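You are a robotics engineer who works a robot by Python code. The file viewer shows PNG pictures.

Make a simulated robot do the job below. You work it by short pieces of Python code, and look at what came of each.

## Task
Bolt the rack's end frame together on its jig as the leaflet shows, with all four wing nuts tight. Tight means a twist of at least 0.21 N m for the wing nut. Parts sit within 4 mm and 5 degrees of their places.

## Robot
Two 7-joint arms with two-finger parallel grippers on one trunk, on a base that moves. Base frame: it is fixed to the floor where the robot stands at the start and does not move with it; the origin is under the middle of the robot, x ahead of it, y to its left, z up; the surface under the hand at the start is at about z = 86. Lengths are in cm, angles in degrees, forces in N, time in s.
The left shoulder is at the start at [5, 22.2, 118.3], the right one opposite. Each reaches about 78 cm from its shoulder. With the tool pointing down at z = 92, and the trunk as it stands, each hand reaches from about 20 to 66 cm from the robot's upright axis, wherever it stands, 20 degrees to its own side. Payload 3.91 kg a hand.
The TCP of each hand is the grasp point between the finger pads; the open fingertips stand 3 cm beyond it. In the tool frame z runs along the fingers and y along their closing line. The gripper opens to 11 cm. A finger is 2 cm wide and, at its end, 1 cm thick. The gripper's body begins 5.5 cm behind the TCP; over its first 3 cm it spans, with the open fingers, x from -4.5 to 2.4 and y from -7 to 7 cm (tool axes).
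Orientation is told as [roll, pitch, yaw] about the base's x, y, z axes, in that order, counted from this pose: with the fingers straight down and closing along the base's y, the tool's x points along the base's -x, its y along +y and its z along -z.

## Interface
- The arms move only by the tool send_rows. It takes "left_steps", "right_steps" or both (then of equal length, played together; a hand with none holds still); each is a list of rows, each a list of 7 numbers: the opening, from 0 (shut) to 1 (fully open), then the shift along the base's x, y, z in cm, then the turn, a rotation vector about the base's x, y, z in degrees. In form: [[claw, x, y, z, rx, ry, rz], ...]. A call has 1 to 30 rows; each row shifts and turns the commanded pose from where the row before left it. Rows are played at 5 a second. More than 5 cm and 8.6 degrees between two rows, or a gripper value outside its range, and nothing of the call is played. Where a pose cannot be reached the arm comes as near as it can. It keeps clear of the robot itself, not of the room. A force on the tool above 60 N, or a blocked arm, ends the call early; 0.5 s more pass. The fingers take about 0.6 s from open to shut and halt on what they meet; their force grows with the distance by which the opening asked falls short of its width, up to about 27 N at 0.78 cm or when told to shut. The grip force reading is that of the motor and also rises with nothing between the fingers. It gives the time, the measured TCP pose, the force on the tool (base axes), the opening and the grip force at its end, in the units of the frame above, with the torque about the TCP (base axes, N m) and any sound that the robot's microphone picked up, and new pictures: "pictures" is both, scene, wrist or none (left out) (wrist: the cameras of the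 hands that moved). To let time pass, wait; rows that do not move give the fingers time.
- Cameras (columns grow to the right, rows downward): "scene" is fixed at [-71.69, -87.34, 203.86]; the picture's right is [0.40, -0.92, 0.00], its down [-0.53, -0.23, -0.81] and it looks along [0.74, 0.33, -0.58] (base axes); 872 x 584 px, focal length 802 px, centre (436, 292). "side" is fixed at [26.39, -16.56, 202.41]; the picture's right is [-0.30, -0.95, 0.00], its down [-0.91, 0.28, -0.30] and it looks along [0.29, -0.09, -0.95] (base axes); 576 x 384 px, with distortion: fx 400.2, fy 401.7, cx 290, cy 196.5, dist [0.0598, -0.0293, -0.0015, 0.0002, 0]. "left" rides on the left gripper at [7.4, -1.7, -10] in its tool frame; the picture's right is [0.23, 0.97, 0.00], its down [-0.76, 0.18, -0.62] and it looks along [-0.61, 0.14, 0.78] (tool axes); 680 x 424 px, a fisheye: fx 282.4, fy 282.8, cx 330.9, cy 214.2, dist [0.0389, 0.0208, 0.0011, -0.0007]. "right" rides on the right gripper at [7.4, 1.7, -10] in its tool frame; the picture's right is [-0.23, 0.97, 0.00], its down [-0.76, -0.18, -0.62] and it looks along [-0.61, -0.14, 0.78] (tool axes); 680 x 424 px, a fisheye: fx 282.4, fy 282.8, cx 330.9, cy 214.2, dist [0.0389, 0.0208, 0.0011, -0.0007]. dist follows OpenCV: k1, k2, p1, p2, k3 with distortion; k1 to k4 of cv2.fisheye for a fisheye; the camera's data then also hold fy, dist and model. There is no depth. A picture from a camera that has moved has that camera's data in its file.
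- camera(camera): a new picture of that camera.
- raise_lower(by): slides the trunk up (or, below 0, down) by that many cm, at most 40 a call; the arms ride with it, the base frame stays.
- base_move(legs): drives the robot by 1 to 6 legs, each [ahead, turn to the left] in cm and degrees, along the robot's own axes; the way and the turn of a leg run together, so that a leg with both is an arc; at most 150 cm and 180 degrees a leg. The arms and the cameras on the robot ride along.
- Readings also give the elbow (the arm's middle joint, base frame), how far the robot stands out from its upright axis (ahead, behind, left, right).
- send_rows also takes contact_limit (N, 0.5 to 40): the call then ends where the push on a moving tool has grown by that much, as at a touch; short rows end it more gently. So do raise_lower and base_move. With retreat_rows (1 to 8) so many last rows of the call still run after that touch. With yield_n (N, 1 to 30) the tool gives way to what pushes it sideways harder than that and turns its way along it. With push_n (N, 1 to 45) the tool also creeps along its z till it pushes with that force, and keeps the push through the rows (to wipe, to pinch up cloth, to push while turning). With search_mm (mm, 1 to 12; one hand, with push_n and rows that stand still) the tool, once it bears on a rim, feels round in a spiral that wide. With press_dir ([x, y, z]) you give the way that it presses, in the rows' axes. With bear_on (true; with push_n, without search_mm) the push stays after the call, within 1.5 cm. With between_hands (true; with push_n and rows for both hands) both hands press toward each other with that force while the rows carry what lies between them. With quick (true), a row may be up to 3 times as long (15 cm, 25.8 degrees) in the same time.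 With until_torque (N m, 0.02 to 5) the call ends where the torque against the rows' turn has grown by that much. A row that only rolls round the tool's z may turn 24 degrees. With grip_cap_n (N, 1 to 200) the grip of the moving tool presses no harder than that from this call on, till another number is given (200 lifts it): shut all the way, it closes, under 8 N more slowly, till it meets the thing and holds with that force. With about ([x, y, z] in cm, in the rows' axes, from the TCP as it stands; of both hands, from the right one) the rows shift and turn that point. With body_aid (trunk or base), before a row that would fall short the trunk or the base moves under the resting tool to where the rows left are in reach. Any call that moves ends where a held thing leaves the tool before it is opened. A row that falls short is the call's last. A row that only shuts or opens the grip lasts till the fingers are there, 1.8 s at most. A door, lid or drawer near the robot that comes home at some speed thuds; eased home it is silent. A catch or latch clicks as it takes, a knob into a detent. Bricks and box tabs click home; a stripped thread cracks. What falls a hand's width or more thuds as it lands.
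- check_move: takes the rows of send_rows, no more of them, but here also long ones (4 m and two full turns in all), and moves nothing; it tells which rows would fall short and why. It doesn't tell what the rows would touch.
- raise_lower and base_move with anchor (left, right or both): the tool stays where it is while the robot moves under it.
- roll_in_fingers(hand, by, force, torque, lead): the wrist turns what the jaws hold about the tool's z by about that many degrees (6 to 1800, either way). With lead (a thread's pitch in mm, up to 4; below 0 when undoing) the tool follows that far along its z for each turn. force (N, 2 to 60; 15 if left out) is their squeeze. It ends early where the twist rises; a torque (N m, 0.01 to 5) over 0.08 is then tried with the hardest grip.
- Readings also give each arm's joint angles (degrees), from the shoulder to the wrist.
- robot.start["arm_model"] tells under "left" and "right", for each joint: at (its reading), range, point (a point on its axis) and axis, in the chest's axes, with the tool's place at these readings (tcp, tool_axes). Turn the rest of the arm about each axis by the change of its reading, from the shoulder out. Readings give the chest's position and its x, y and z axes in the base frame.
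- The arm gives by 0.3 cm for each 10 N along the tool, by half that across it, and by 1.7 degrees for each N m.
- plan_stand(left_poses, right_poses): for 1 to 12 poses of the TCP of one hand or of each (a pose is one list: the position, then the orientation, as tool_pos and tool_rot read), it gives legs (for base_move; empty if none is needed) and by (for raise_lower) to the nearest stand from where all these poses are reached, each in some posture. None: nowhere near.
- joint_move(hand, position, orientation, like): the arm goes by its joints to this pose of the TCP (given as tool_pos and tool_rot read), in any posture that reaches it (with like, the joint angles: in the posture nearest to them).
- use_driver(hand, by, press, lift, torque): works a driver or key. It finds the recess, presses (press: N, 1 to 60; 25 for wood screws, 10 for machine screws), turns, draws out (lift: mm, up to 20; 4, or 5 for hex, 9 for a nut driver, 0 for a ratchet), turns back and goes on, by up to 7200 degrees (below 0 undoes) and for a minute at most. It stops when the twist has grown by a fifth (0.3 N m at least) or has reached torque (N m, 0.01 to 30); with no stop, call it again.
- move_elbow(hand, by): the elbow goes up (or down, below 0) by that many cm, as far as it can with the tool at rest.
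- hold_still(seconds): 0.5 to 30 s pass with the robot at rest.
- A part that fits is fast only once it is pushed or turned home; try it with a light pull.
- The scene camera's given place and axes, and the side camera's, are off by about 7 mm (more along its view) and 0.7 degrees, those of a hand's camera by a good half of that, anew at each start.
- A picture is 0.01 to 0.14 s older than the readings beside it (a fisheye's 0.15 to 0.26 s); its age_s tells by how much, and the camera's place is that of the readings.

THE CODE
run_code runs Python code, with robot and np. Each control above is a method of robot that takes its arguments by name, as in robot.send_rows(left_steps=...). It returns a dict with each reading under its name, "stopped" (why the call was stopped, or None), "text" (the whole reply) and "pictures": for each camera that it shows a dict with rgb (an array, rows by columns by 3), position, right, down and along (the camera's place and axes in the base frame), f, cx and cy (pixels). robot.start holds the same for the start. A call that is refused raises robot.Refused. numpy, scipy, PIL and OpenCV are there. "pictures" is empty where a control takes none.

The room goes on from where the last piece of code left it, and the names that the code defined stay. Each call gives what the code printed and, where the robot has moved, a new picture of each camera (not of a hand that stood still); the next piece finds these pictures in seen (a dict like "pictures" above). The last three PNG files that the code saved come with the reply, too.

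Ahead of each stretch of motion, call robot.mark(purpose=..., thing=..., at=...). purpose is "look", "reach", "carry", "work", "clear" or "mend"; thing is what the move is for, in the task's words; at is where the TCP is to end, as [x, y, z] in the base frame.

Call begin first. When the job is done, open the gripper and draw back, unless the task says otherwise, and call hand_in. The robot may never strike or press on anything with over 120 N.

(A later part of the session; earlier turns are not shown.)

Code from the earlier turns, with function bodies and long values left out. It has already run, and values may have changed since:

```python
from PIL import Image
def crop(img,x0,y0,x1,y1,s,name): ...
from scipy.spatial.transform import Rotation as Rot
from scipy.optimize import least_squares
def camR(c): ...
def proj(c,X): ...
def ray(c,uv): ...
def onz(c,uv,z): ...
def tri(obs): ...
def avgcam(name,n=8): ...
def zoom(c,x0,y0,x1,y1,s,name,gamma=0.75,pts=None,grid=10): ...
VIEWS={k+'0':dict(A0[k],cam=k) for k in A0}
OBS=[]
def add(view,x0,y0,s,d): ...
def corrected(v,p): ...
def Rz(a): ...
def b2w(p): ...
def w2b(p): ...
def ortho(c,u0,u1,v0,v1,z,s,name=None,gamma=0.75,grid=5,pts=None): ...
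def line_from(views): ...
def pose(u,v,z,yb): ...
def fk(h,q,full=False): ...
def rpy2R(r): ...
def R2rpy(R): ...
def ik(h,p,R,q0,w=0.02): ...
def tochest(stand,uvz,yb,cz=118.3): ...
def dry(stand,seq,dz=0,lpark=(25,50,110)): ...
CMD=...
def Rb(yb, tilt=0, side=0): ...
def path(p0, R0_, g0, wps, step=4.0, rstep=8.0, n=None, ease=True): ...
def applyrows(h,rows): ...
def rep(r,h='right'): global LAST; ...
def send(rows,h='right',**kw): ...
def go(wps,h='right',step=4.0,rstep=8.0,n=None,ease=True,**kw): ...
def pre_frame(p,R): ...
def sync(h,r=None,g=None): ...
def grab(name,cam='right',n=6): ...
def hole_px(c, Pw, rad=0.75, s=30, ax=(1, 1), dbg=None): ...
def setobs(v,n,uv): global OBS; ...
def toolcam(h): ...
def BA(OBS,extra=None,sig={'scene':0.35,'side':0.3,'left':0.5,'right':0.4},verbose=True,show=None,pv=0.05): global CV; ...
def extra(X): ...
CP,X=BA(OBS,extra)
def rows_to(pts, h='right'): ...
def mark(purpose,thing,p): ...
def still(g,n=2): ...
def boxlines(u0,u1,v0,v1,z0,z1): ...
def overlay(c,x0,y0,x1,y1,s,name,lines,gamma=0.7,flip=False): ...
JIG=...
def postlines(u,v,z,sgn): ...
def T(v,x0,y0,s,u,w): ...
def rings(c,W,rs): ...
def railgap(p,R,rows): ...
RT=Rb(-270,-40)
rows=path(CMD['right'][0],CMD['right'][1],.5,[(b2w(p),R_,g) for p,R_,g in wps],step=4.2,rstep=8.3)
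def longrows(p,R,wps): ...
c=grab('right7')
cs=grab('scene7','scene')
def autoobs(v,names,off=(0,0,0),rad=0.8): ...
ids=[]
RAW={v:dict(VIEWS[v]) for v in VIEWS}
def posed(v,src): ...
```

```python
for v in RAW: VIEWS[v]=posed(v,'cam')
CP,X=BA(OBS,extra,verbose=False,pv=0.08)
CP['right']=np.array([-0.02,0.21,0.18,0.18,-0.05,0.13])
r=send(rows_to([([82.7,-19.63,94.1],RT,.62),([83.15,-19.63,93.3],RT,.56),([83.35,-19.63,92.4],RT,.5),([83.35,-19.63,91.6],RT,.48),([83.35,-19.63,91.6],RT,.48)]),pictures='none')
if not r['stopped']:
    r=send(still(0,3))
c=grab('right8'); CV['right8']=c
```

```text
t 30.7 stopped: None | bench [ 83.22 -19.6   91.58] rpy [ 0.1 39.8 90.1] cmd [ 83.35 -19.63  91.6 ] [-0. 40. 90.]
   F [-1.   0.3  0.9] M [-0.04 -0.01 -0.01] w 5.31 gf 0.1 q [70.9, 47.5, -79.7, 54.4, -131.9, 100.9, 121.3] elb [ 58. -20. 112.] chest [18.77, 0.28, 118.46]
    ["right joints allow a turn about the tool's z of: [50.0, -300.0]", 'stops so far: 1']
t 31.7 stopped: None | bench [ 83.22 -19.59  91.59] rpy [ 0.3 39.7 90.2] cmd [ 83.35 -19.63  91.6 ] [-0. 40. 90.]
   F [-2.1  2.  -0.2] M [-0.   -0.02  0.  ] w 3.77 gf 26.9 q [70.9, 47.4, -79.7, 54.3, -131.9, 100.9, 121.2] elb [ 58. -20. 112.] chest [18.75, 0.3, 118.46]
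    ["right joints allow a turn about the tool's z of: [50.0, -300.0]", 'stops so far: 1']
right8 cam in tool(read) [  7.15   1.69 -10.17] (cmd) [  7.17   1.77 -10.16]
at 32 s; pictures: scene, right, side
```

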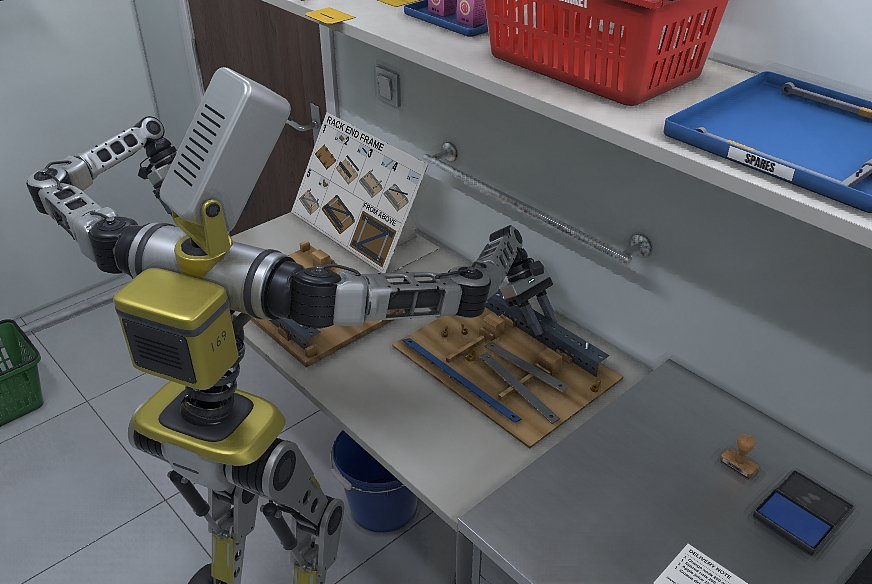

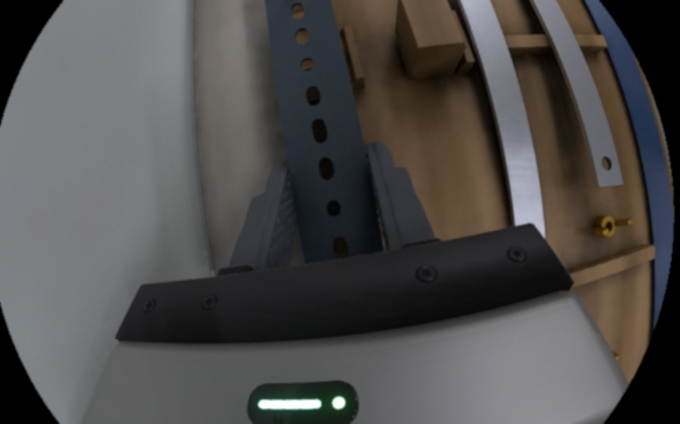

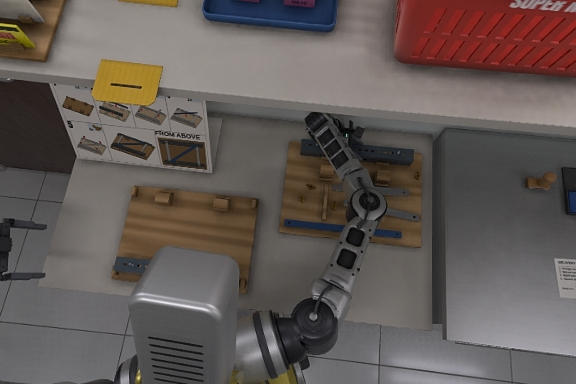

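```python
def postgap(p,R,rows):
    out=[]
    for r_ in rows:
        p=p+np.array(r_[1:4]); R=Rot.from_rotvec(np.radians(r_[4:7])).as_matrix()@R
        ax=R@Rot.from_euler('y',0,degrees=True).apply([np.cos(np.radians(40)),0,np.sin(np.radians(40))])
        e=[w2b(p+s*17.5*ax) for s in(1,-1)]; out.append(np.round(np.r_[w2b(p),e[0],e[1]],0).tolist())
    return out
wps2=[([83.33,-19.63,93.9],RT,0),([81.0,-19.63,95.7],RT,0),([78.5,-19.4,97.4],RT,0),([72,-17,99.5],Rb(-266,-40),0),([69,-10,100],Rb(-235,-40),0),([68,-2,100],Rb(-180,-40),0),([66,5,100],Rb(-125,-40),0),([63,14,99.6],Rb(-96,-40),0),([61.6,26.3,97.5],Rb(-90,-40),0)]
rows=path(*CMD['right'],[(b2w(p),R_,g) for p,R_,g in wps2],step=2.6,rstep=7.5)
print(len(rows),railgap(*CMD['right'][:2],rows)[:8])
print(robot.check_move(right_steps=longrows(*CMD['right'][:2],wps2+[([61.6,26.3,92.4],Rb(-90,-40),0)]))['text'])
for l in postgap(*CMD['right'][:2],rows): print(l)
```

```text
35 [ 2.9  1.7  2.5  4.   6.8  7.9  8.8 10. ]
every row is in reach
[83.0, -20.0, 93.0, 83.0, -37.0, 93.0, 83.0, -2.0, 93.0]
[82.0, -20.0, 95.0, 82.0, -37.0, 95.0, 82.0, -2.0, 95.0]
[80.0, -20.0, 96.0, 80.0, -37.0, 96.0, 80.0, -2.0, 96.0]
[78.0, -19.0, 98.0, 78.0, -37.0, 98.0, 78.0, -2.0, 98.0]
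[75.0, -19.0, 99.0, 76.0, -36.0, 99.0, 75.0, -1.0, 99.0]
[73.0, -18.0, 99.0, 74.0, -35.0, 99.0, 72.0, -0.0, 99.0]
[72.0, -16.0, 100.0, 74.0, -34.0, 100.0, 69.0, 1.0, 100.0]
[71.0, -15.0, 100.0, 75.0, -31.0, 100.0, 67.0, 2.0, 100.0]
[70.0, -13.0, 100.0, 77.0, -29.0, 100.0, 64.0, 4.0, 100.0]
[69.0, -11.0, 100.0, 78.0, -26.0, 100.0, 61.0, 4.0, 100.0]
[69.0, -10.0, 100.0, 79.0, -24.0, 100.0, 58.0, 4.0, 100.0]
[69.0, -9.0, 100.0, 81.0, -21.0, 100.0, 56.0, 4.0, 100.0]
[68.0, -7.0, 100.0, 82.0, -18.0, 100.0, 55.0, 4.0, 100.0]
[68.0, -6.0, 100.0, 83.0, -15.0, 100.0, 53.0, 3.0, 100.0]
[68.0, -5.0, 100.0, 84.0, -12.0, 100.0, 52.0, 2.0, 100.0]
[68.0, -4.0, 100.0, 85.0, -9.0, 100.0, 51.0, 1.0, 100.0]
[68.0, -3.0, 100.0, 85.0, -6.0, 100.0, 51.0, -0.0, 100.0]
[68.0, -2.0, 100.0, 86.0, -3.0, 100.0, 51.0, -2.0, 100.0]
[68.0, -1.0, 100.0, 85.0, 1.0, 100.0, 50.0, -3.0, 100.0]
[68.0, -0.0, 100.0, 85.0, 4.0, 100.0, 51.0, -4.0, 100.0]
[67.0, 0.0, 100.0, 84.0, 7.0, 100.0, 51.0, -6.0, 100.0]
[67.0, 1.0, 100.0, 83.0, 9.0, 100.0, 52.0, -7.0, 100.0]
[67.0, 2.0, 100.0, 81.0, 12.0, 100.0, 53.0, -8.0, 100.0]
[67.0, 3.0, 100.0, 79.0, 15.0, 100.0, 54.0, -9.0, 100.0]
[66.0, 4.0, 100.0, 77.0, 18.0, 100.0, 55.0, -9.0, 100.0]
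[66.0, 6.0, 100.0, 75.0, 20.0, 100.0, 56.0, -9.0, 100.0]
[65.0, 8.0, 100.0, 73.0, 23.0, 100.0, 58.0, -8.0, 100.0]
[64.0, 10.0, 100.0, 70.0, 27.0, 100.0, 59.0, -7.0, 100.0]
[63.0, 13.0, 100.0, 67.0, 30.0, 100.0, 60.0, -5.0, 100.0]
[63.0, 15.0, 100.0, 64.0, 32.0, 100.0, 61.0, -2.0, 100.0]
[62.0, 17.0, 99.0, 64.0, 35.0, 99.0, 61.0, -0.0, 99.0]
[62.0, 20.0, 99.0, 63.0, 37.0, 99.0, 61.0, 2.0, 99.0]
[62.0, 22.0, 98.0, 62.0, 40.0, 98.0, 61.0, 5.0, 98.0]
[62.0, 25.0, 98.0, 62.0, 42.0, 98.0, 61.0, 7.0, 98.0]
[62.0, 26.0, 98.0, 62.0, 44.0, 98.0, 62.0, 9.0, 98.0]
at 32 s; pictures: scene, side
```

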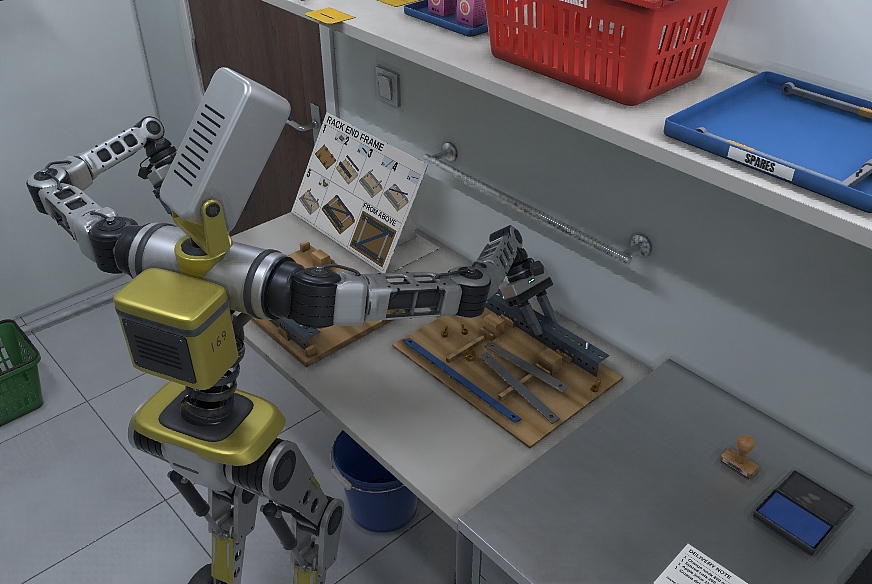

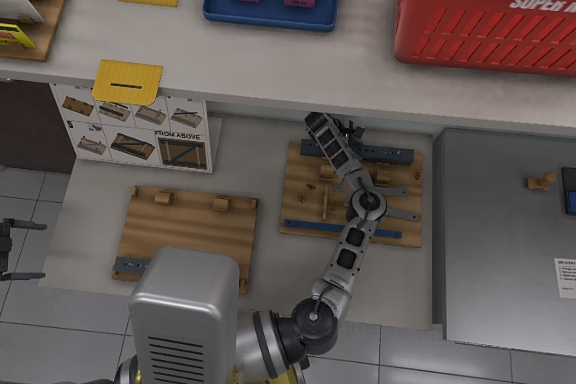

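```python
first=rows_to([([83.35,-19.63,92.4],RT,0),([83.33,-19.63,93.7],RT,0),([82.4,-19.63,94.8],RT,0),([80.7,-19.6,95.9],RT,0)])
rest=path(b2w([80.7,-19.6,95.9]),RT,0,[(b2w(p),R_,g) for p,R_,g in wps2[2:-1]]+[(b2w([61.7,25.3,98.0]),Rb(-90,-40),0)],step=4.0,rstep=8.3,ease=False)
last=[[0]+list(map(float,b2w([-0.1,1.0,-0.5])))+[0,0,0]]
rows=first+rest+last
print(len(rows),railgap(*CMD['right'][:2],rows)[:8])
mark('carry','far post',[61.6,26.3,92.5])
r=send(rows,pictures='none')
r=robot.hold_still(seconds=0.5); rep(r)
c=grab('right9'); CV['right9']=c; cl=grab('left9','left'); CV['left9']=cl
zoom(cl,330,130,470,250,8,'a.png')
ortho(c,36,68,8,48,91.8,28,'b.png',grid=2)
```

```text
31 [ 3.4  2.2  1.8  2.2  4.6  7.7  9.  10.5]
t 38.9 stopped: None | bench [61.67 26.24 97.62] rpy [ -0.2  40.  -90.2] cmd [61.6 26.3 97.5] [  0.  40. -90.]
   F [-0.3 -0.9 -3.7] M [-0.03  0.02  0.02] w 3.77 gf 27.1 q [88.6, 36.0, -100.4, 102.5, -95.3, 39.4, 2.8] elb [ 60. -14. 118.] chest [18.84, 0.09, 118.56]
    ["right joints allow a turn about the tool's z of: [170.0, -170.0]", 'stops so far: 1']
t 39.4 stopped: None | bench [61.68 26.23 97.59] rpy [ -0.3  40.  -90.2] cmd [61.6 26.3 97.5] [  0.  40. -90.]
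   F [-0.1 -0.8 -3.4] M [-0.03  0.09  0.  ] w 3.77 gf 26.3 q [88.5, 36.0, -100.4, 102.5, -95.3, 39.3, 2.8] elb [ 60. -14. 118.] chest [18.84, 0.09, 118.56]
    ['stops so far: 1']
right9 cam in tool(read) [ 7.37  1.61 -9.93] (cmd) [  7.37   1.73 -10.04]
left9 cam in tool(read) [  7.52  -1.83 -10.02] (cmd) [  7.53  -1.79 -10.01]
at 39 s; pictures: scene, right, side, a.png, b.png
```

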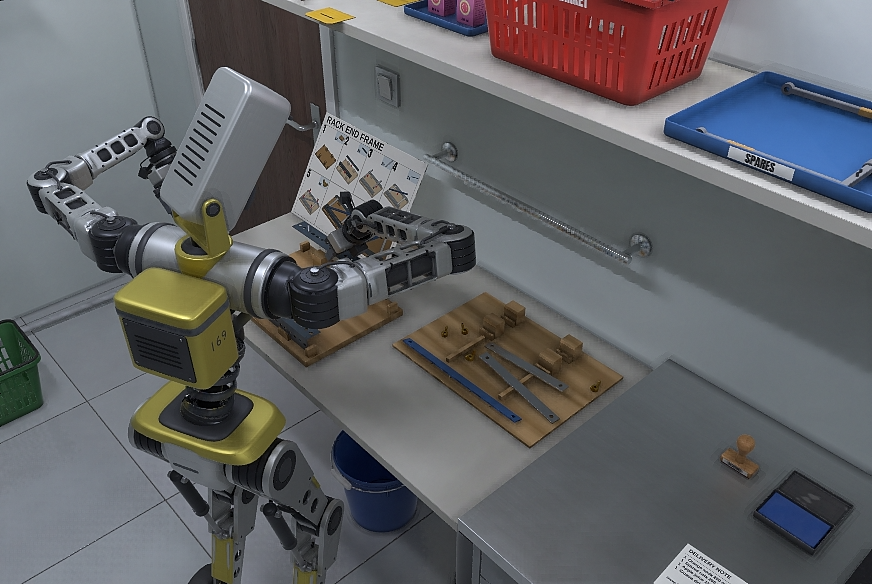

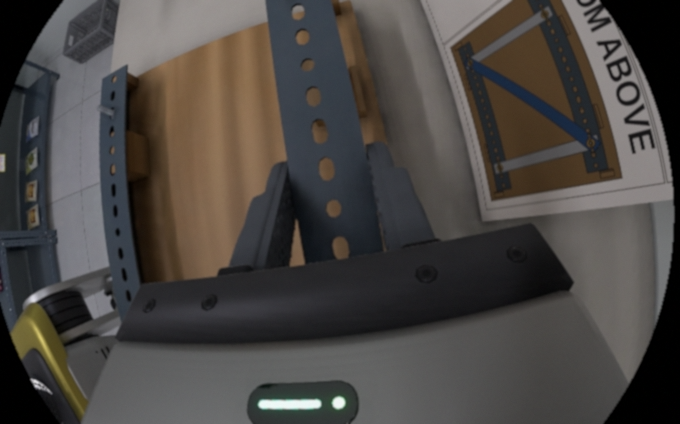

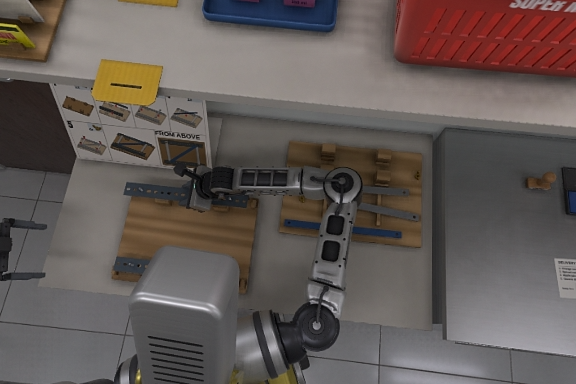

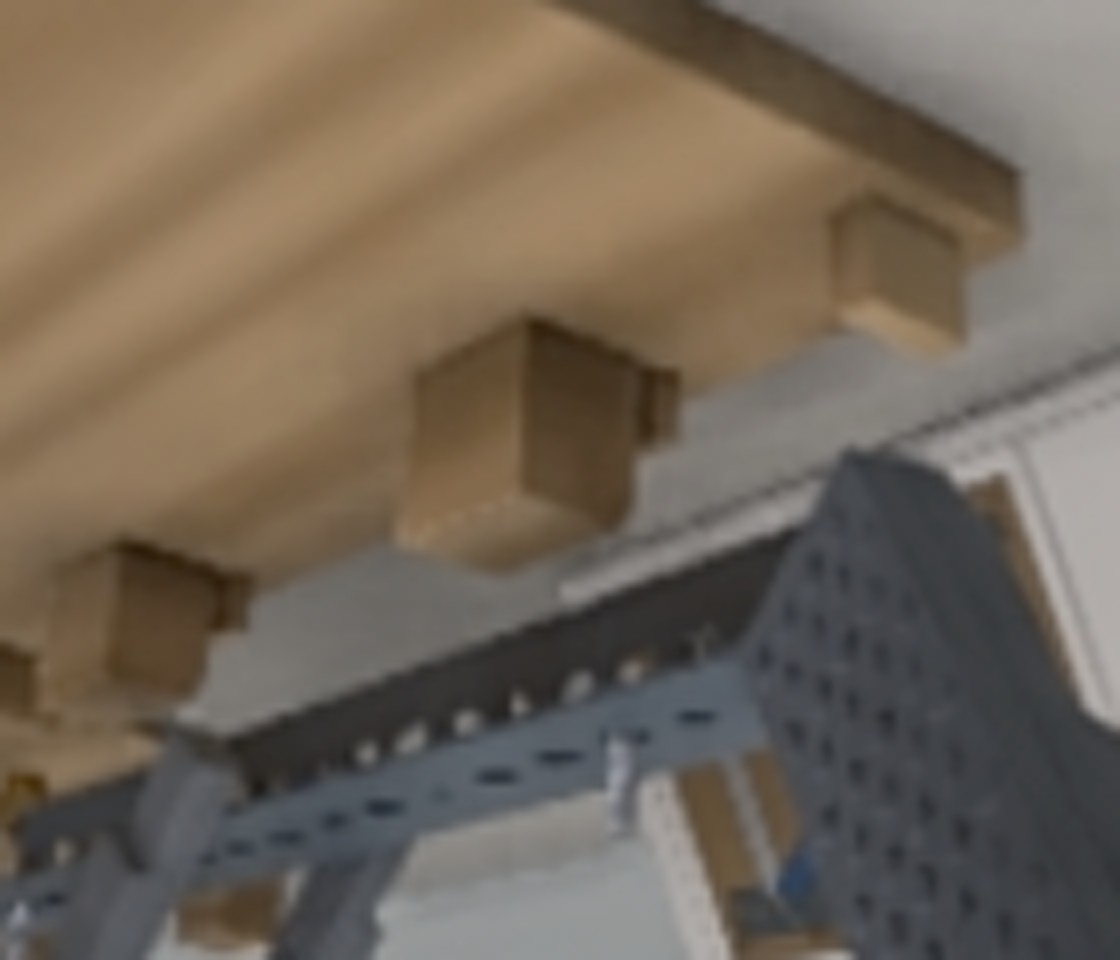

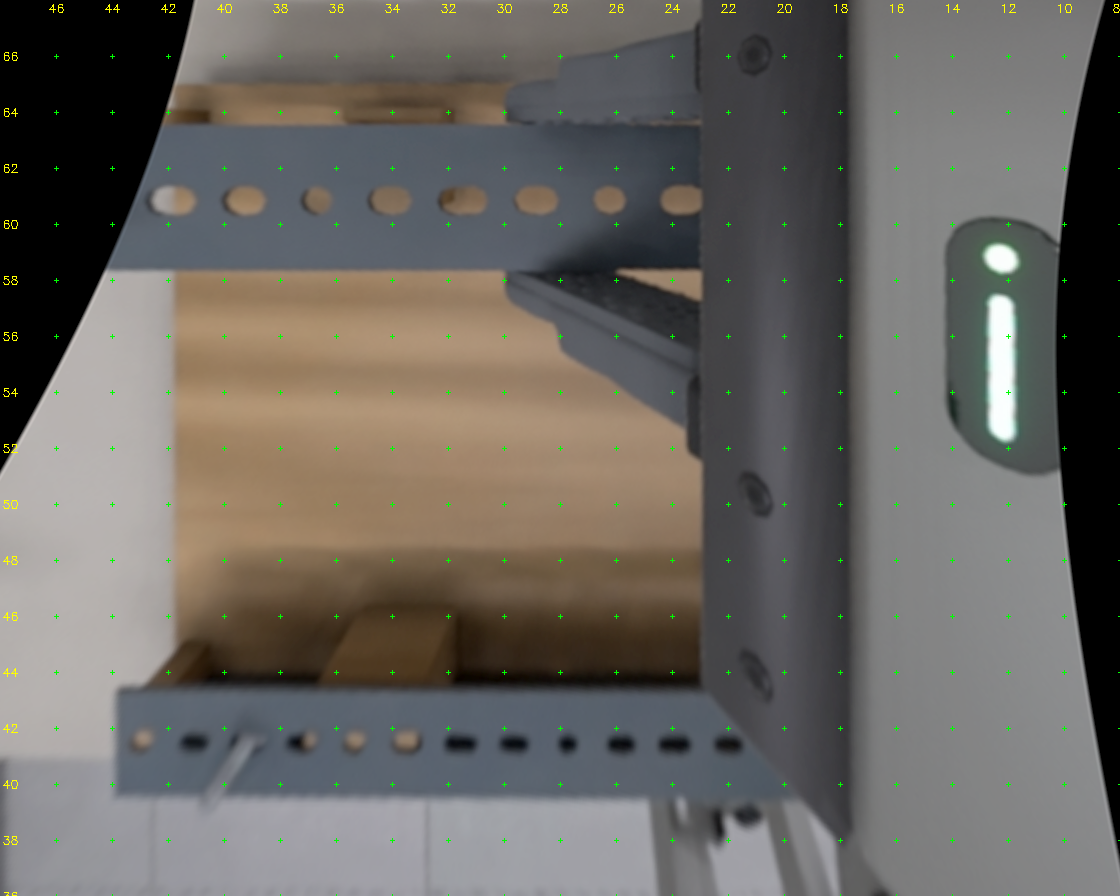

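```python
PITCH=1.905
def fitpost(c,u,vc,z,ks,rad=0.85,verbose=True):
    # holes numbered from the left stud (k=0) to the right stud (k=13)
    uv=np.array([hole_px(c,b2w([u,vc+(6.5-k)*PITCH,z]),rad)[0] for k in ks]); s=(6.5-np.array(ks))*PITCH
    def pts(x): 
        d=np.array([np.sin(np.radians(x[3])),1,np.sin(np.radians(x[4]))]); d/=np.linalg.norm(d); return x[:3]+s[:,None]*d
    f=lambda x:(proj(c,b2w(pts(x)))-uv).ravel()
    r_=least_squares(f,[u,vc,z,0,0],loss='soft_l1',f_scale=0.3)
    if verbose: print('centre',np.round(r_.x[:3],2),'du/dv deg',round(r_.x[3],2),'dz/dv deg',round(r_.x[4],2),'res',np.round(np.hypot(*f(r_.x).reshape(-1,2).T),1))
    return r_.x
xn=fitpost(c,41.5,26.8,91.8,[-2,-1,2,3,4,5,6,7,8,9])
xf=fitpost(c,61.6,26.9,96.9,[1,2,3,4,5,6,7])
xf8=fitpost(CV['right8'],83.3,-20.0,91,[6,7,8,9,10,11,12])
overlay(c,300,0,420,150,7,'a.png',[((255,0,0),JIG+boxlines(63.55,64.15,33.35,37.35,87.9,89.5)+boxlines(62.05,64.45,44.17,45.2,87.9,90.0))])
overlay(cl,330,130,470,250,8,'b.png',[((255,0,0),JIG),((0,255,0),postlines(61.6,26.9,96.9,1))])
```

```text
centre [41.49 26.75 91.86] du/dv deg 0.29 dz/dv deg 0.01 res [0.6 0.4 0.1 0.2 0.1 0.1 0.1 0.1 0.1 0.2]
centre [61.5  26.91 96.8 ] du/dv deg -0.11 dz/dv deg -0.73 res [0.3 0.3 0.4 0.  0.1 0.4 0.2]
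centre [ 83.32 -20.03  90.64] du/dv deg 0.02 dz/dv deg -1.26 res [ 0.2  0.2  0.2  0.1  0.3  0.6 12.2]
at 39 s; pictures: a.png, b.png
```

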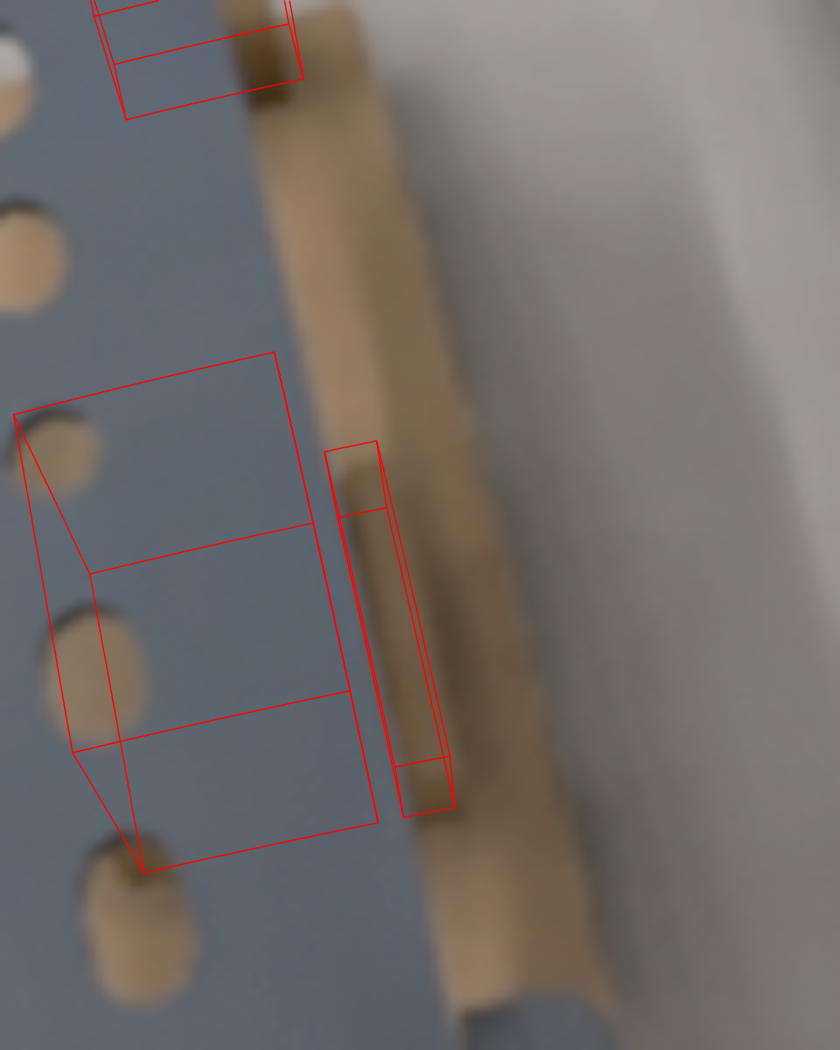

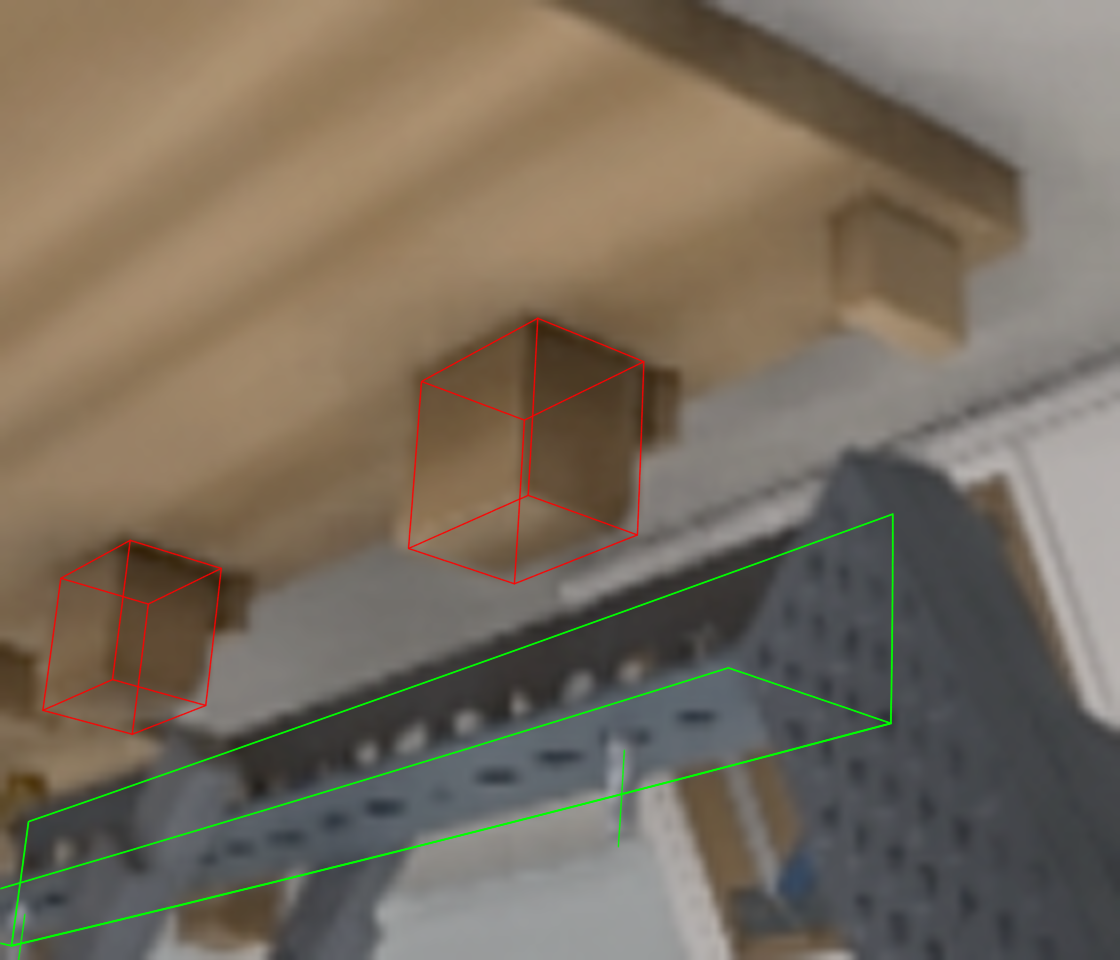

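```python
R=Rb(-90.15,-40)
zs=[97.0,96.5,96.0,95.5,95.0,94.5,94.0,93.55,93.15,92.85,92.6,92.42]
r=send(rows_to([([61.64,26.09,z],R,0) for z in zs]),contact_limit=8)
r=robot.hold_still(seconds=0.5); rep(r)
c=grab('right10'); CV['right10']=c; cl=grab('left10','left'); CV['left10']=cl
z=w2b(LAST['right_tool_pos'])[2]-0.75
xn=fitpost(c,41.5,26.8,91.8,[2,3,4,5,6,7,8,9])
xf=fitpost(c,61.55,26.7,z,[1,2,3,4,5,6,7])
overlay(cl,330,130,470,250,8,'b.png',[((0,255,0),postlines(61.55,26.75,91.8,1))])
```

```text
t 42.0 stopped: None | bench [61.67 26.12 92.74] rpy [ -0.1  40.  -90.1] cmd [61.64 26.09 92.42] [  0.   40.  -90.1]
   F [0.1 0.2 0.6] M [-0.14 -0.04 -0.05] w 3.77 gf 26.7 q [84.9, 35.0, -104.4, 100.2, -99.3, 33.9, 3.0] elb [ 61. -14. 116.] chest [18.72, 0.22, 118.31]
    ["right joints allow a turn about the tool's z of: [180.0, -170.0]", 'stops so far: 1']
t 42.5 stopped: None | bench [61.67 26.12 92.73] rpy [  0.  40. -90.] cmd [61.64 26.09 92.42] [  0.   40.  -90.1]
   F [-0.9 -1.   3. ] M [-0.07 -0.06 -0.07] w 3.77 gf 27.3 q [84.9, 35.0, -104.4, 100.2, -99.4, 33.9, 3.0] elb [ 61. -14. 116.] chest [18.73, 0.24, 118.3]
    ['stops so far: 1']
right10 cam in tool(read) [ 7.19  1.64 -9.91] (cmd) [  7.42   1.68 -10.13]
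left10 cam in tool(read) [  7.52  -1.82 -10.01] (cmd) [  7.52  -1.84 -10.  ]
centre [41.59 26.77 91.76] du/dv deg -0.29 dz/dv deg -0.27 res [0.2 0.2 0.1 0.1 0.1 0.1 0.  0.1]
centre [61.49 26.65 91.98] du/dv deg 0.68 dz/dv deg -1.21 res [10.   1.4  1.   0.1  0.6  1.3  1. ]
at 43 s; pictures: scene, right, side, b.png
```

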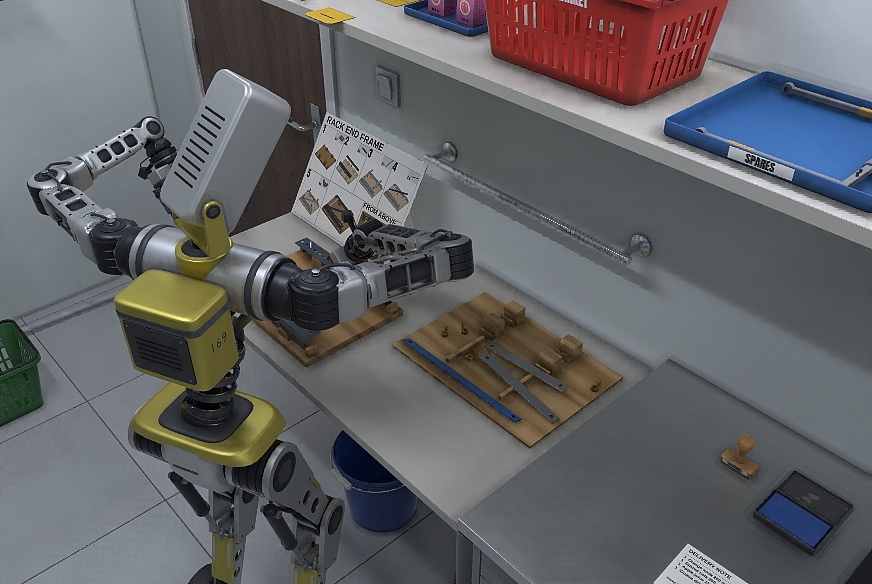

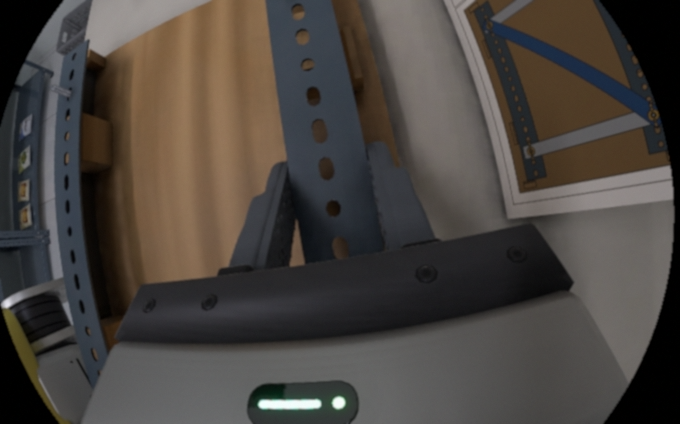

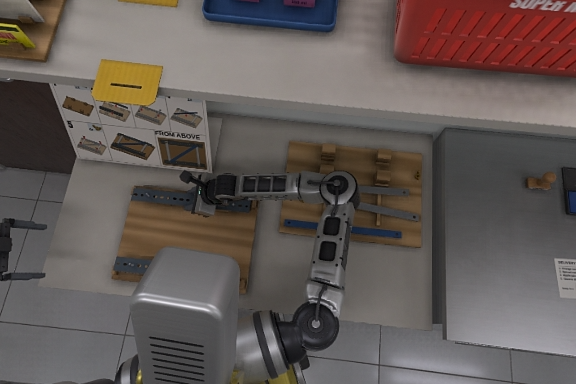

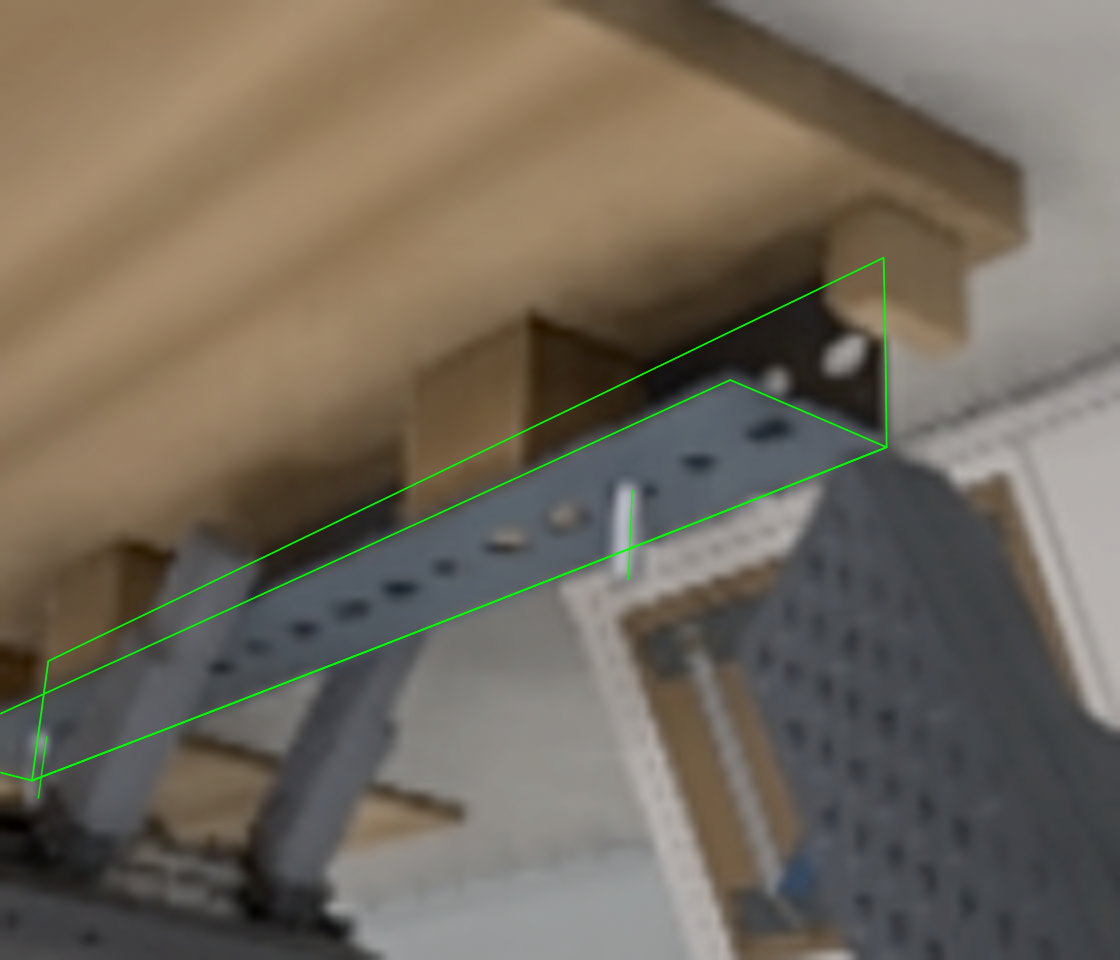

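```python
TC=corrected(toolcam('right'),CP['right'])
def camat(p,R):
    c=dict(TC); c['position']=b2w(p)+R@TC['position']
    for k in('right','down','along'): c[k]=R@TC[k]
    return c
STUD=np.array([[41.55,39.15,91.8],[61.55,39.1,91.8],[41.55,14.4,91.8],[61.55,14.35,91.8]])
for p,t in [([55,16,104],-30),([53,15,103],-30),([56,17,105],-28),([52,17,103],-25)]:
    print(p,t,np.round(proj(camat(p,Rb(-90,t)),b2w(STUD))).tolist())
for yb,t,uL in[(-180,-30,52.5),(-180,-25,52.5),(0,-25,50.5)]:
    w=[([61.6,25,97],Rb(-90,-40),.5),([55,16,104],Rb(-90,-30),.4),([71.9,-24.5,95],Rb(-90,t),.3),([71.9,-24.5,90.5],Rb(-90,t),.3),([71.9,-24.5,97],Rb(-90,t),0),([62,5,100],Rb((-90+yb)/2,t),0),([uL,39.1,98],Rb(yb,t),0),([uL,39.1,94],Rb(yb,t),0),([uL,39.1,99],Rb(yb,t),0),
       ([62,5,100],Rb((-90+yb)/2,t),0),([66,-27.5,91],Rb(-94,t),0),([66,-27.5,97],Rb(-94,t),0),([uL,14.4,98],Rb(yb,t),0),([uL,14.4,94],Rb(yb,t),0)]
    print(yb,t,robot.check_move(right_steps=longrows(*CMD['right'][:2],w))['text'][:250])
```

```text
[55, 16, 104] -30 [[180.0, 4.0], [364.0, -55.0], [215.0, 229.0], [424.0, 190.0]]
[53, 15, 103] -30 [[190.0, -16.0], [382.0, -72.0], [226.0, 217.0], [448.0, 176.0]]
[56, 17, 105] -28 [[174.0, 12.0], [356.0, -47.0], [214.0, 233.0], [412.0, 197.0]]
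[52, 17, 103] -25 [[189.0, -21.0], [397.0, -80.0], [238.0, 225.0], [460.0, 185.0]]
-180 -30 right hand would fall short: row 13, 14 (row 13: joint 4 at its end (1 is at the shoulder); short by 21.9 cm and 42.0 degrees; another posture of the arm reaches the last pose; with body_aid the robot looks for a place from which the rows are in reac
-180 -25 right hand would fall short: row 13, 14 (row 13: joint 4 at its end (1 is at the shoulder); short by 20.2 cm and 39.0 degrees; another posture of the arm reaches the last pose; with body_aid the robot looks for a place from which the rows are in reac
0 -25 every row is in reach
at 43 s; pictures: scene, side
```

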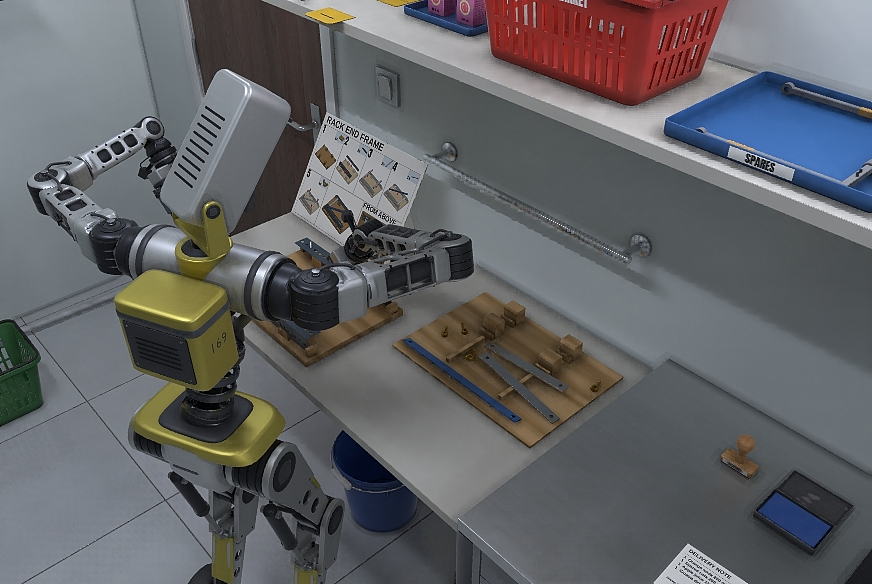

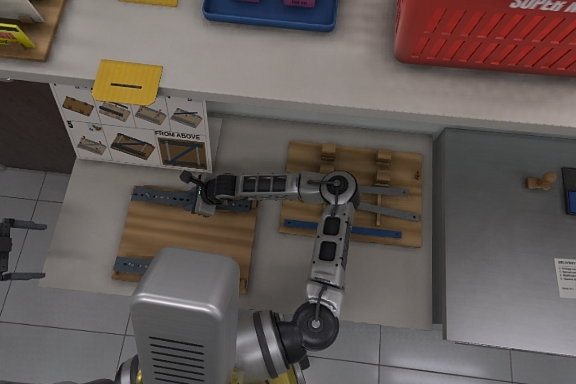

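```python
mark('clear','far post',[61.6,25.5,97])
r=send([[.5,0,0,0,0,0,0]],pictures='none')
mark('reach','first grey cross bar',[71.9,-24.5,90.5])
r=go([([61.64,25.7,96.5],Rb(-90,-40),.5),([62,20,101.5],Rb(-90,-35),.4),([62.2,12.5,103],Rb(-90,-30),.33)],pictures='none')
r=robot.hold_still(seconds=0.5); rep(r)
c=grab('right11',n=10); CV['right11']=c
cl=grab('left11','left',10); CV['left11']=cl
ortho(c,37,66,9,42,91.8,36,'a.png',grid=2)
zoom(cl,225,60,470,270,5.5,'b.png')
```

```text
t 43.5 stopped: None | bench [61.68 26.14 92.76] rpy [ -0.2  40.1 -90.3] cmd [61.64 26.09 92.42] [  0.   40.  -90.1]
   F [-0.3 -0.5 -0.5] M [-0.01 -0.01 -0.03] w 5.5 gf 0.1 q [84.9, 35.0, -104.2, 100.2, -99.1, 33.9, 2.8] elb [ 61. -14. 115.] chest [18.76, 0.24, 118.3]
    ["right joints allow a turn about the tool's z of: [170.0, -170.0]", 'stops so far: 1']
t 45.5 stopped: None | bench [ 62.06  12.56 103.02] rpy [ -0.4  29.7 -90.1] cmd [ 62.2  12.5 103. ] [  0.  30. -90.]
   F [ 0.1 -0.1  0.1] M [ 0.02 -0.    0.02] w 3.61 gf 0.0 q [100.7, 58.3, -99.6, 117.1, -80.9, 57.5, -8.2] elb [ 57. -25. 121.] chest [18.67, 0.25, 118.01]
    ["right joints allow a turn about the tool's z of: [180.0, -160.0]", 'stops so far: 1']
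t 46.0 stopped: None | bench [ 62.06  12.58 103.01] rpy [ -0.4  29.7 -90.1] cmd [ 62.2  12.5 103. ] [  0.  30. -90.]
   F [-0.1 -0.1  0.6] M [-0.01 -0.04  0.01] w 3.61 gf 0.0 q [100.7, 58.3, -99.6, 117.1, -80.9, 57.5, -8.2] elb [ 57. -25. 121.] chest [18.67, 0.26, 118.01]
    ['stops so far: 1']
right11 cam in tool(read) [ 7.44  1.62 -9.96] (cmd) [ 7.56  1.55 -9.88]
left11 cam in tool(read) [  7.51  -1.83 -10.02] (cmd) [  7.52  -1.82 -10.01]
at 46 s; pictures: scene, right, side, a.png, b.png
```

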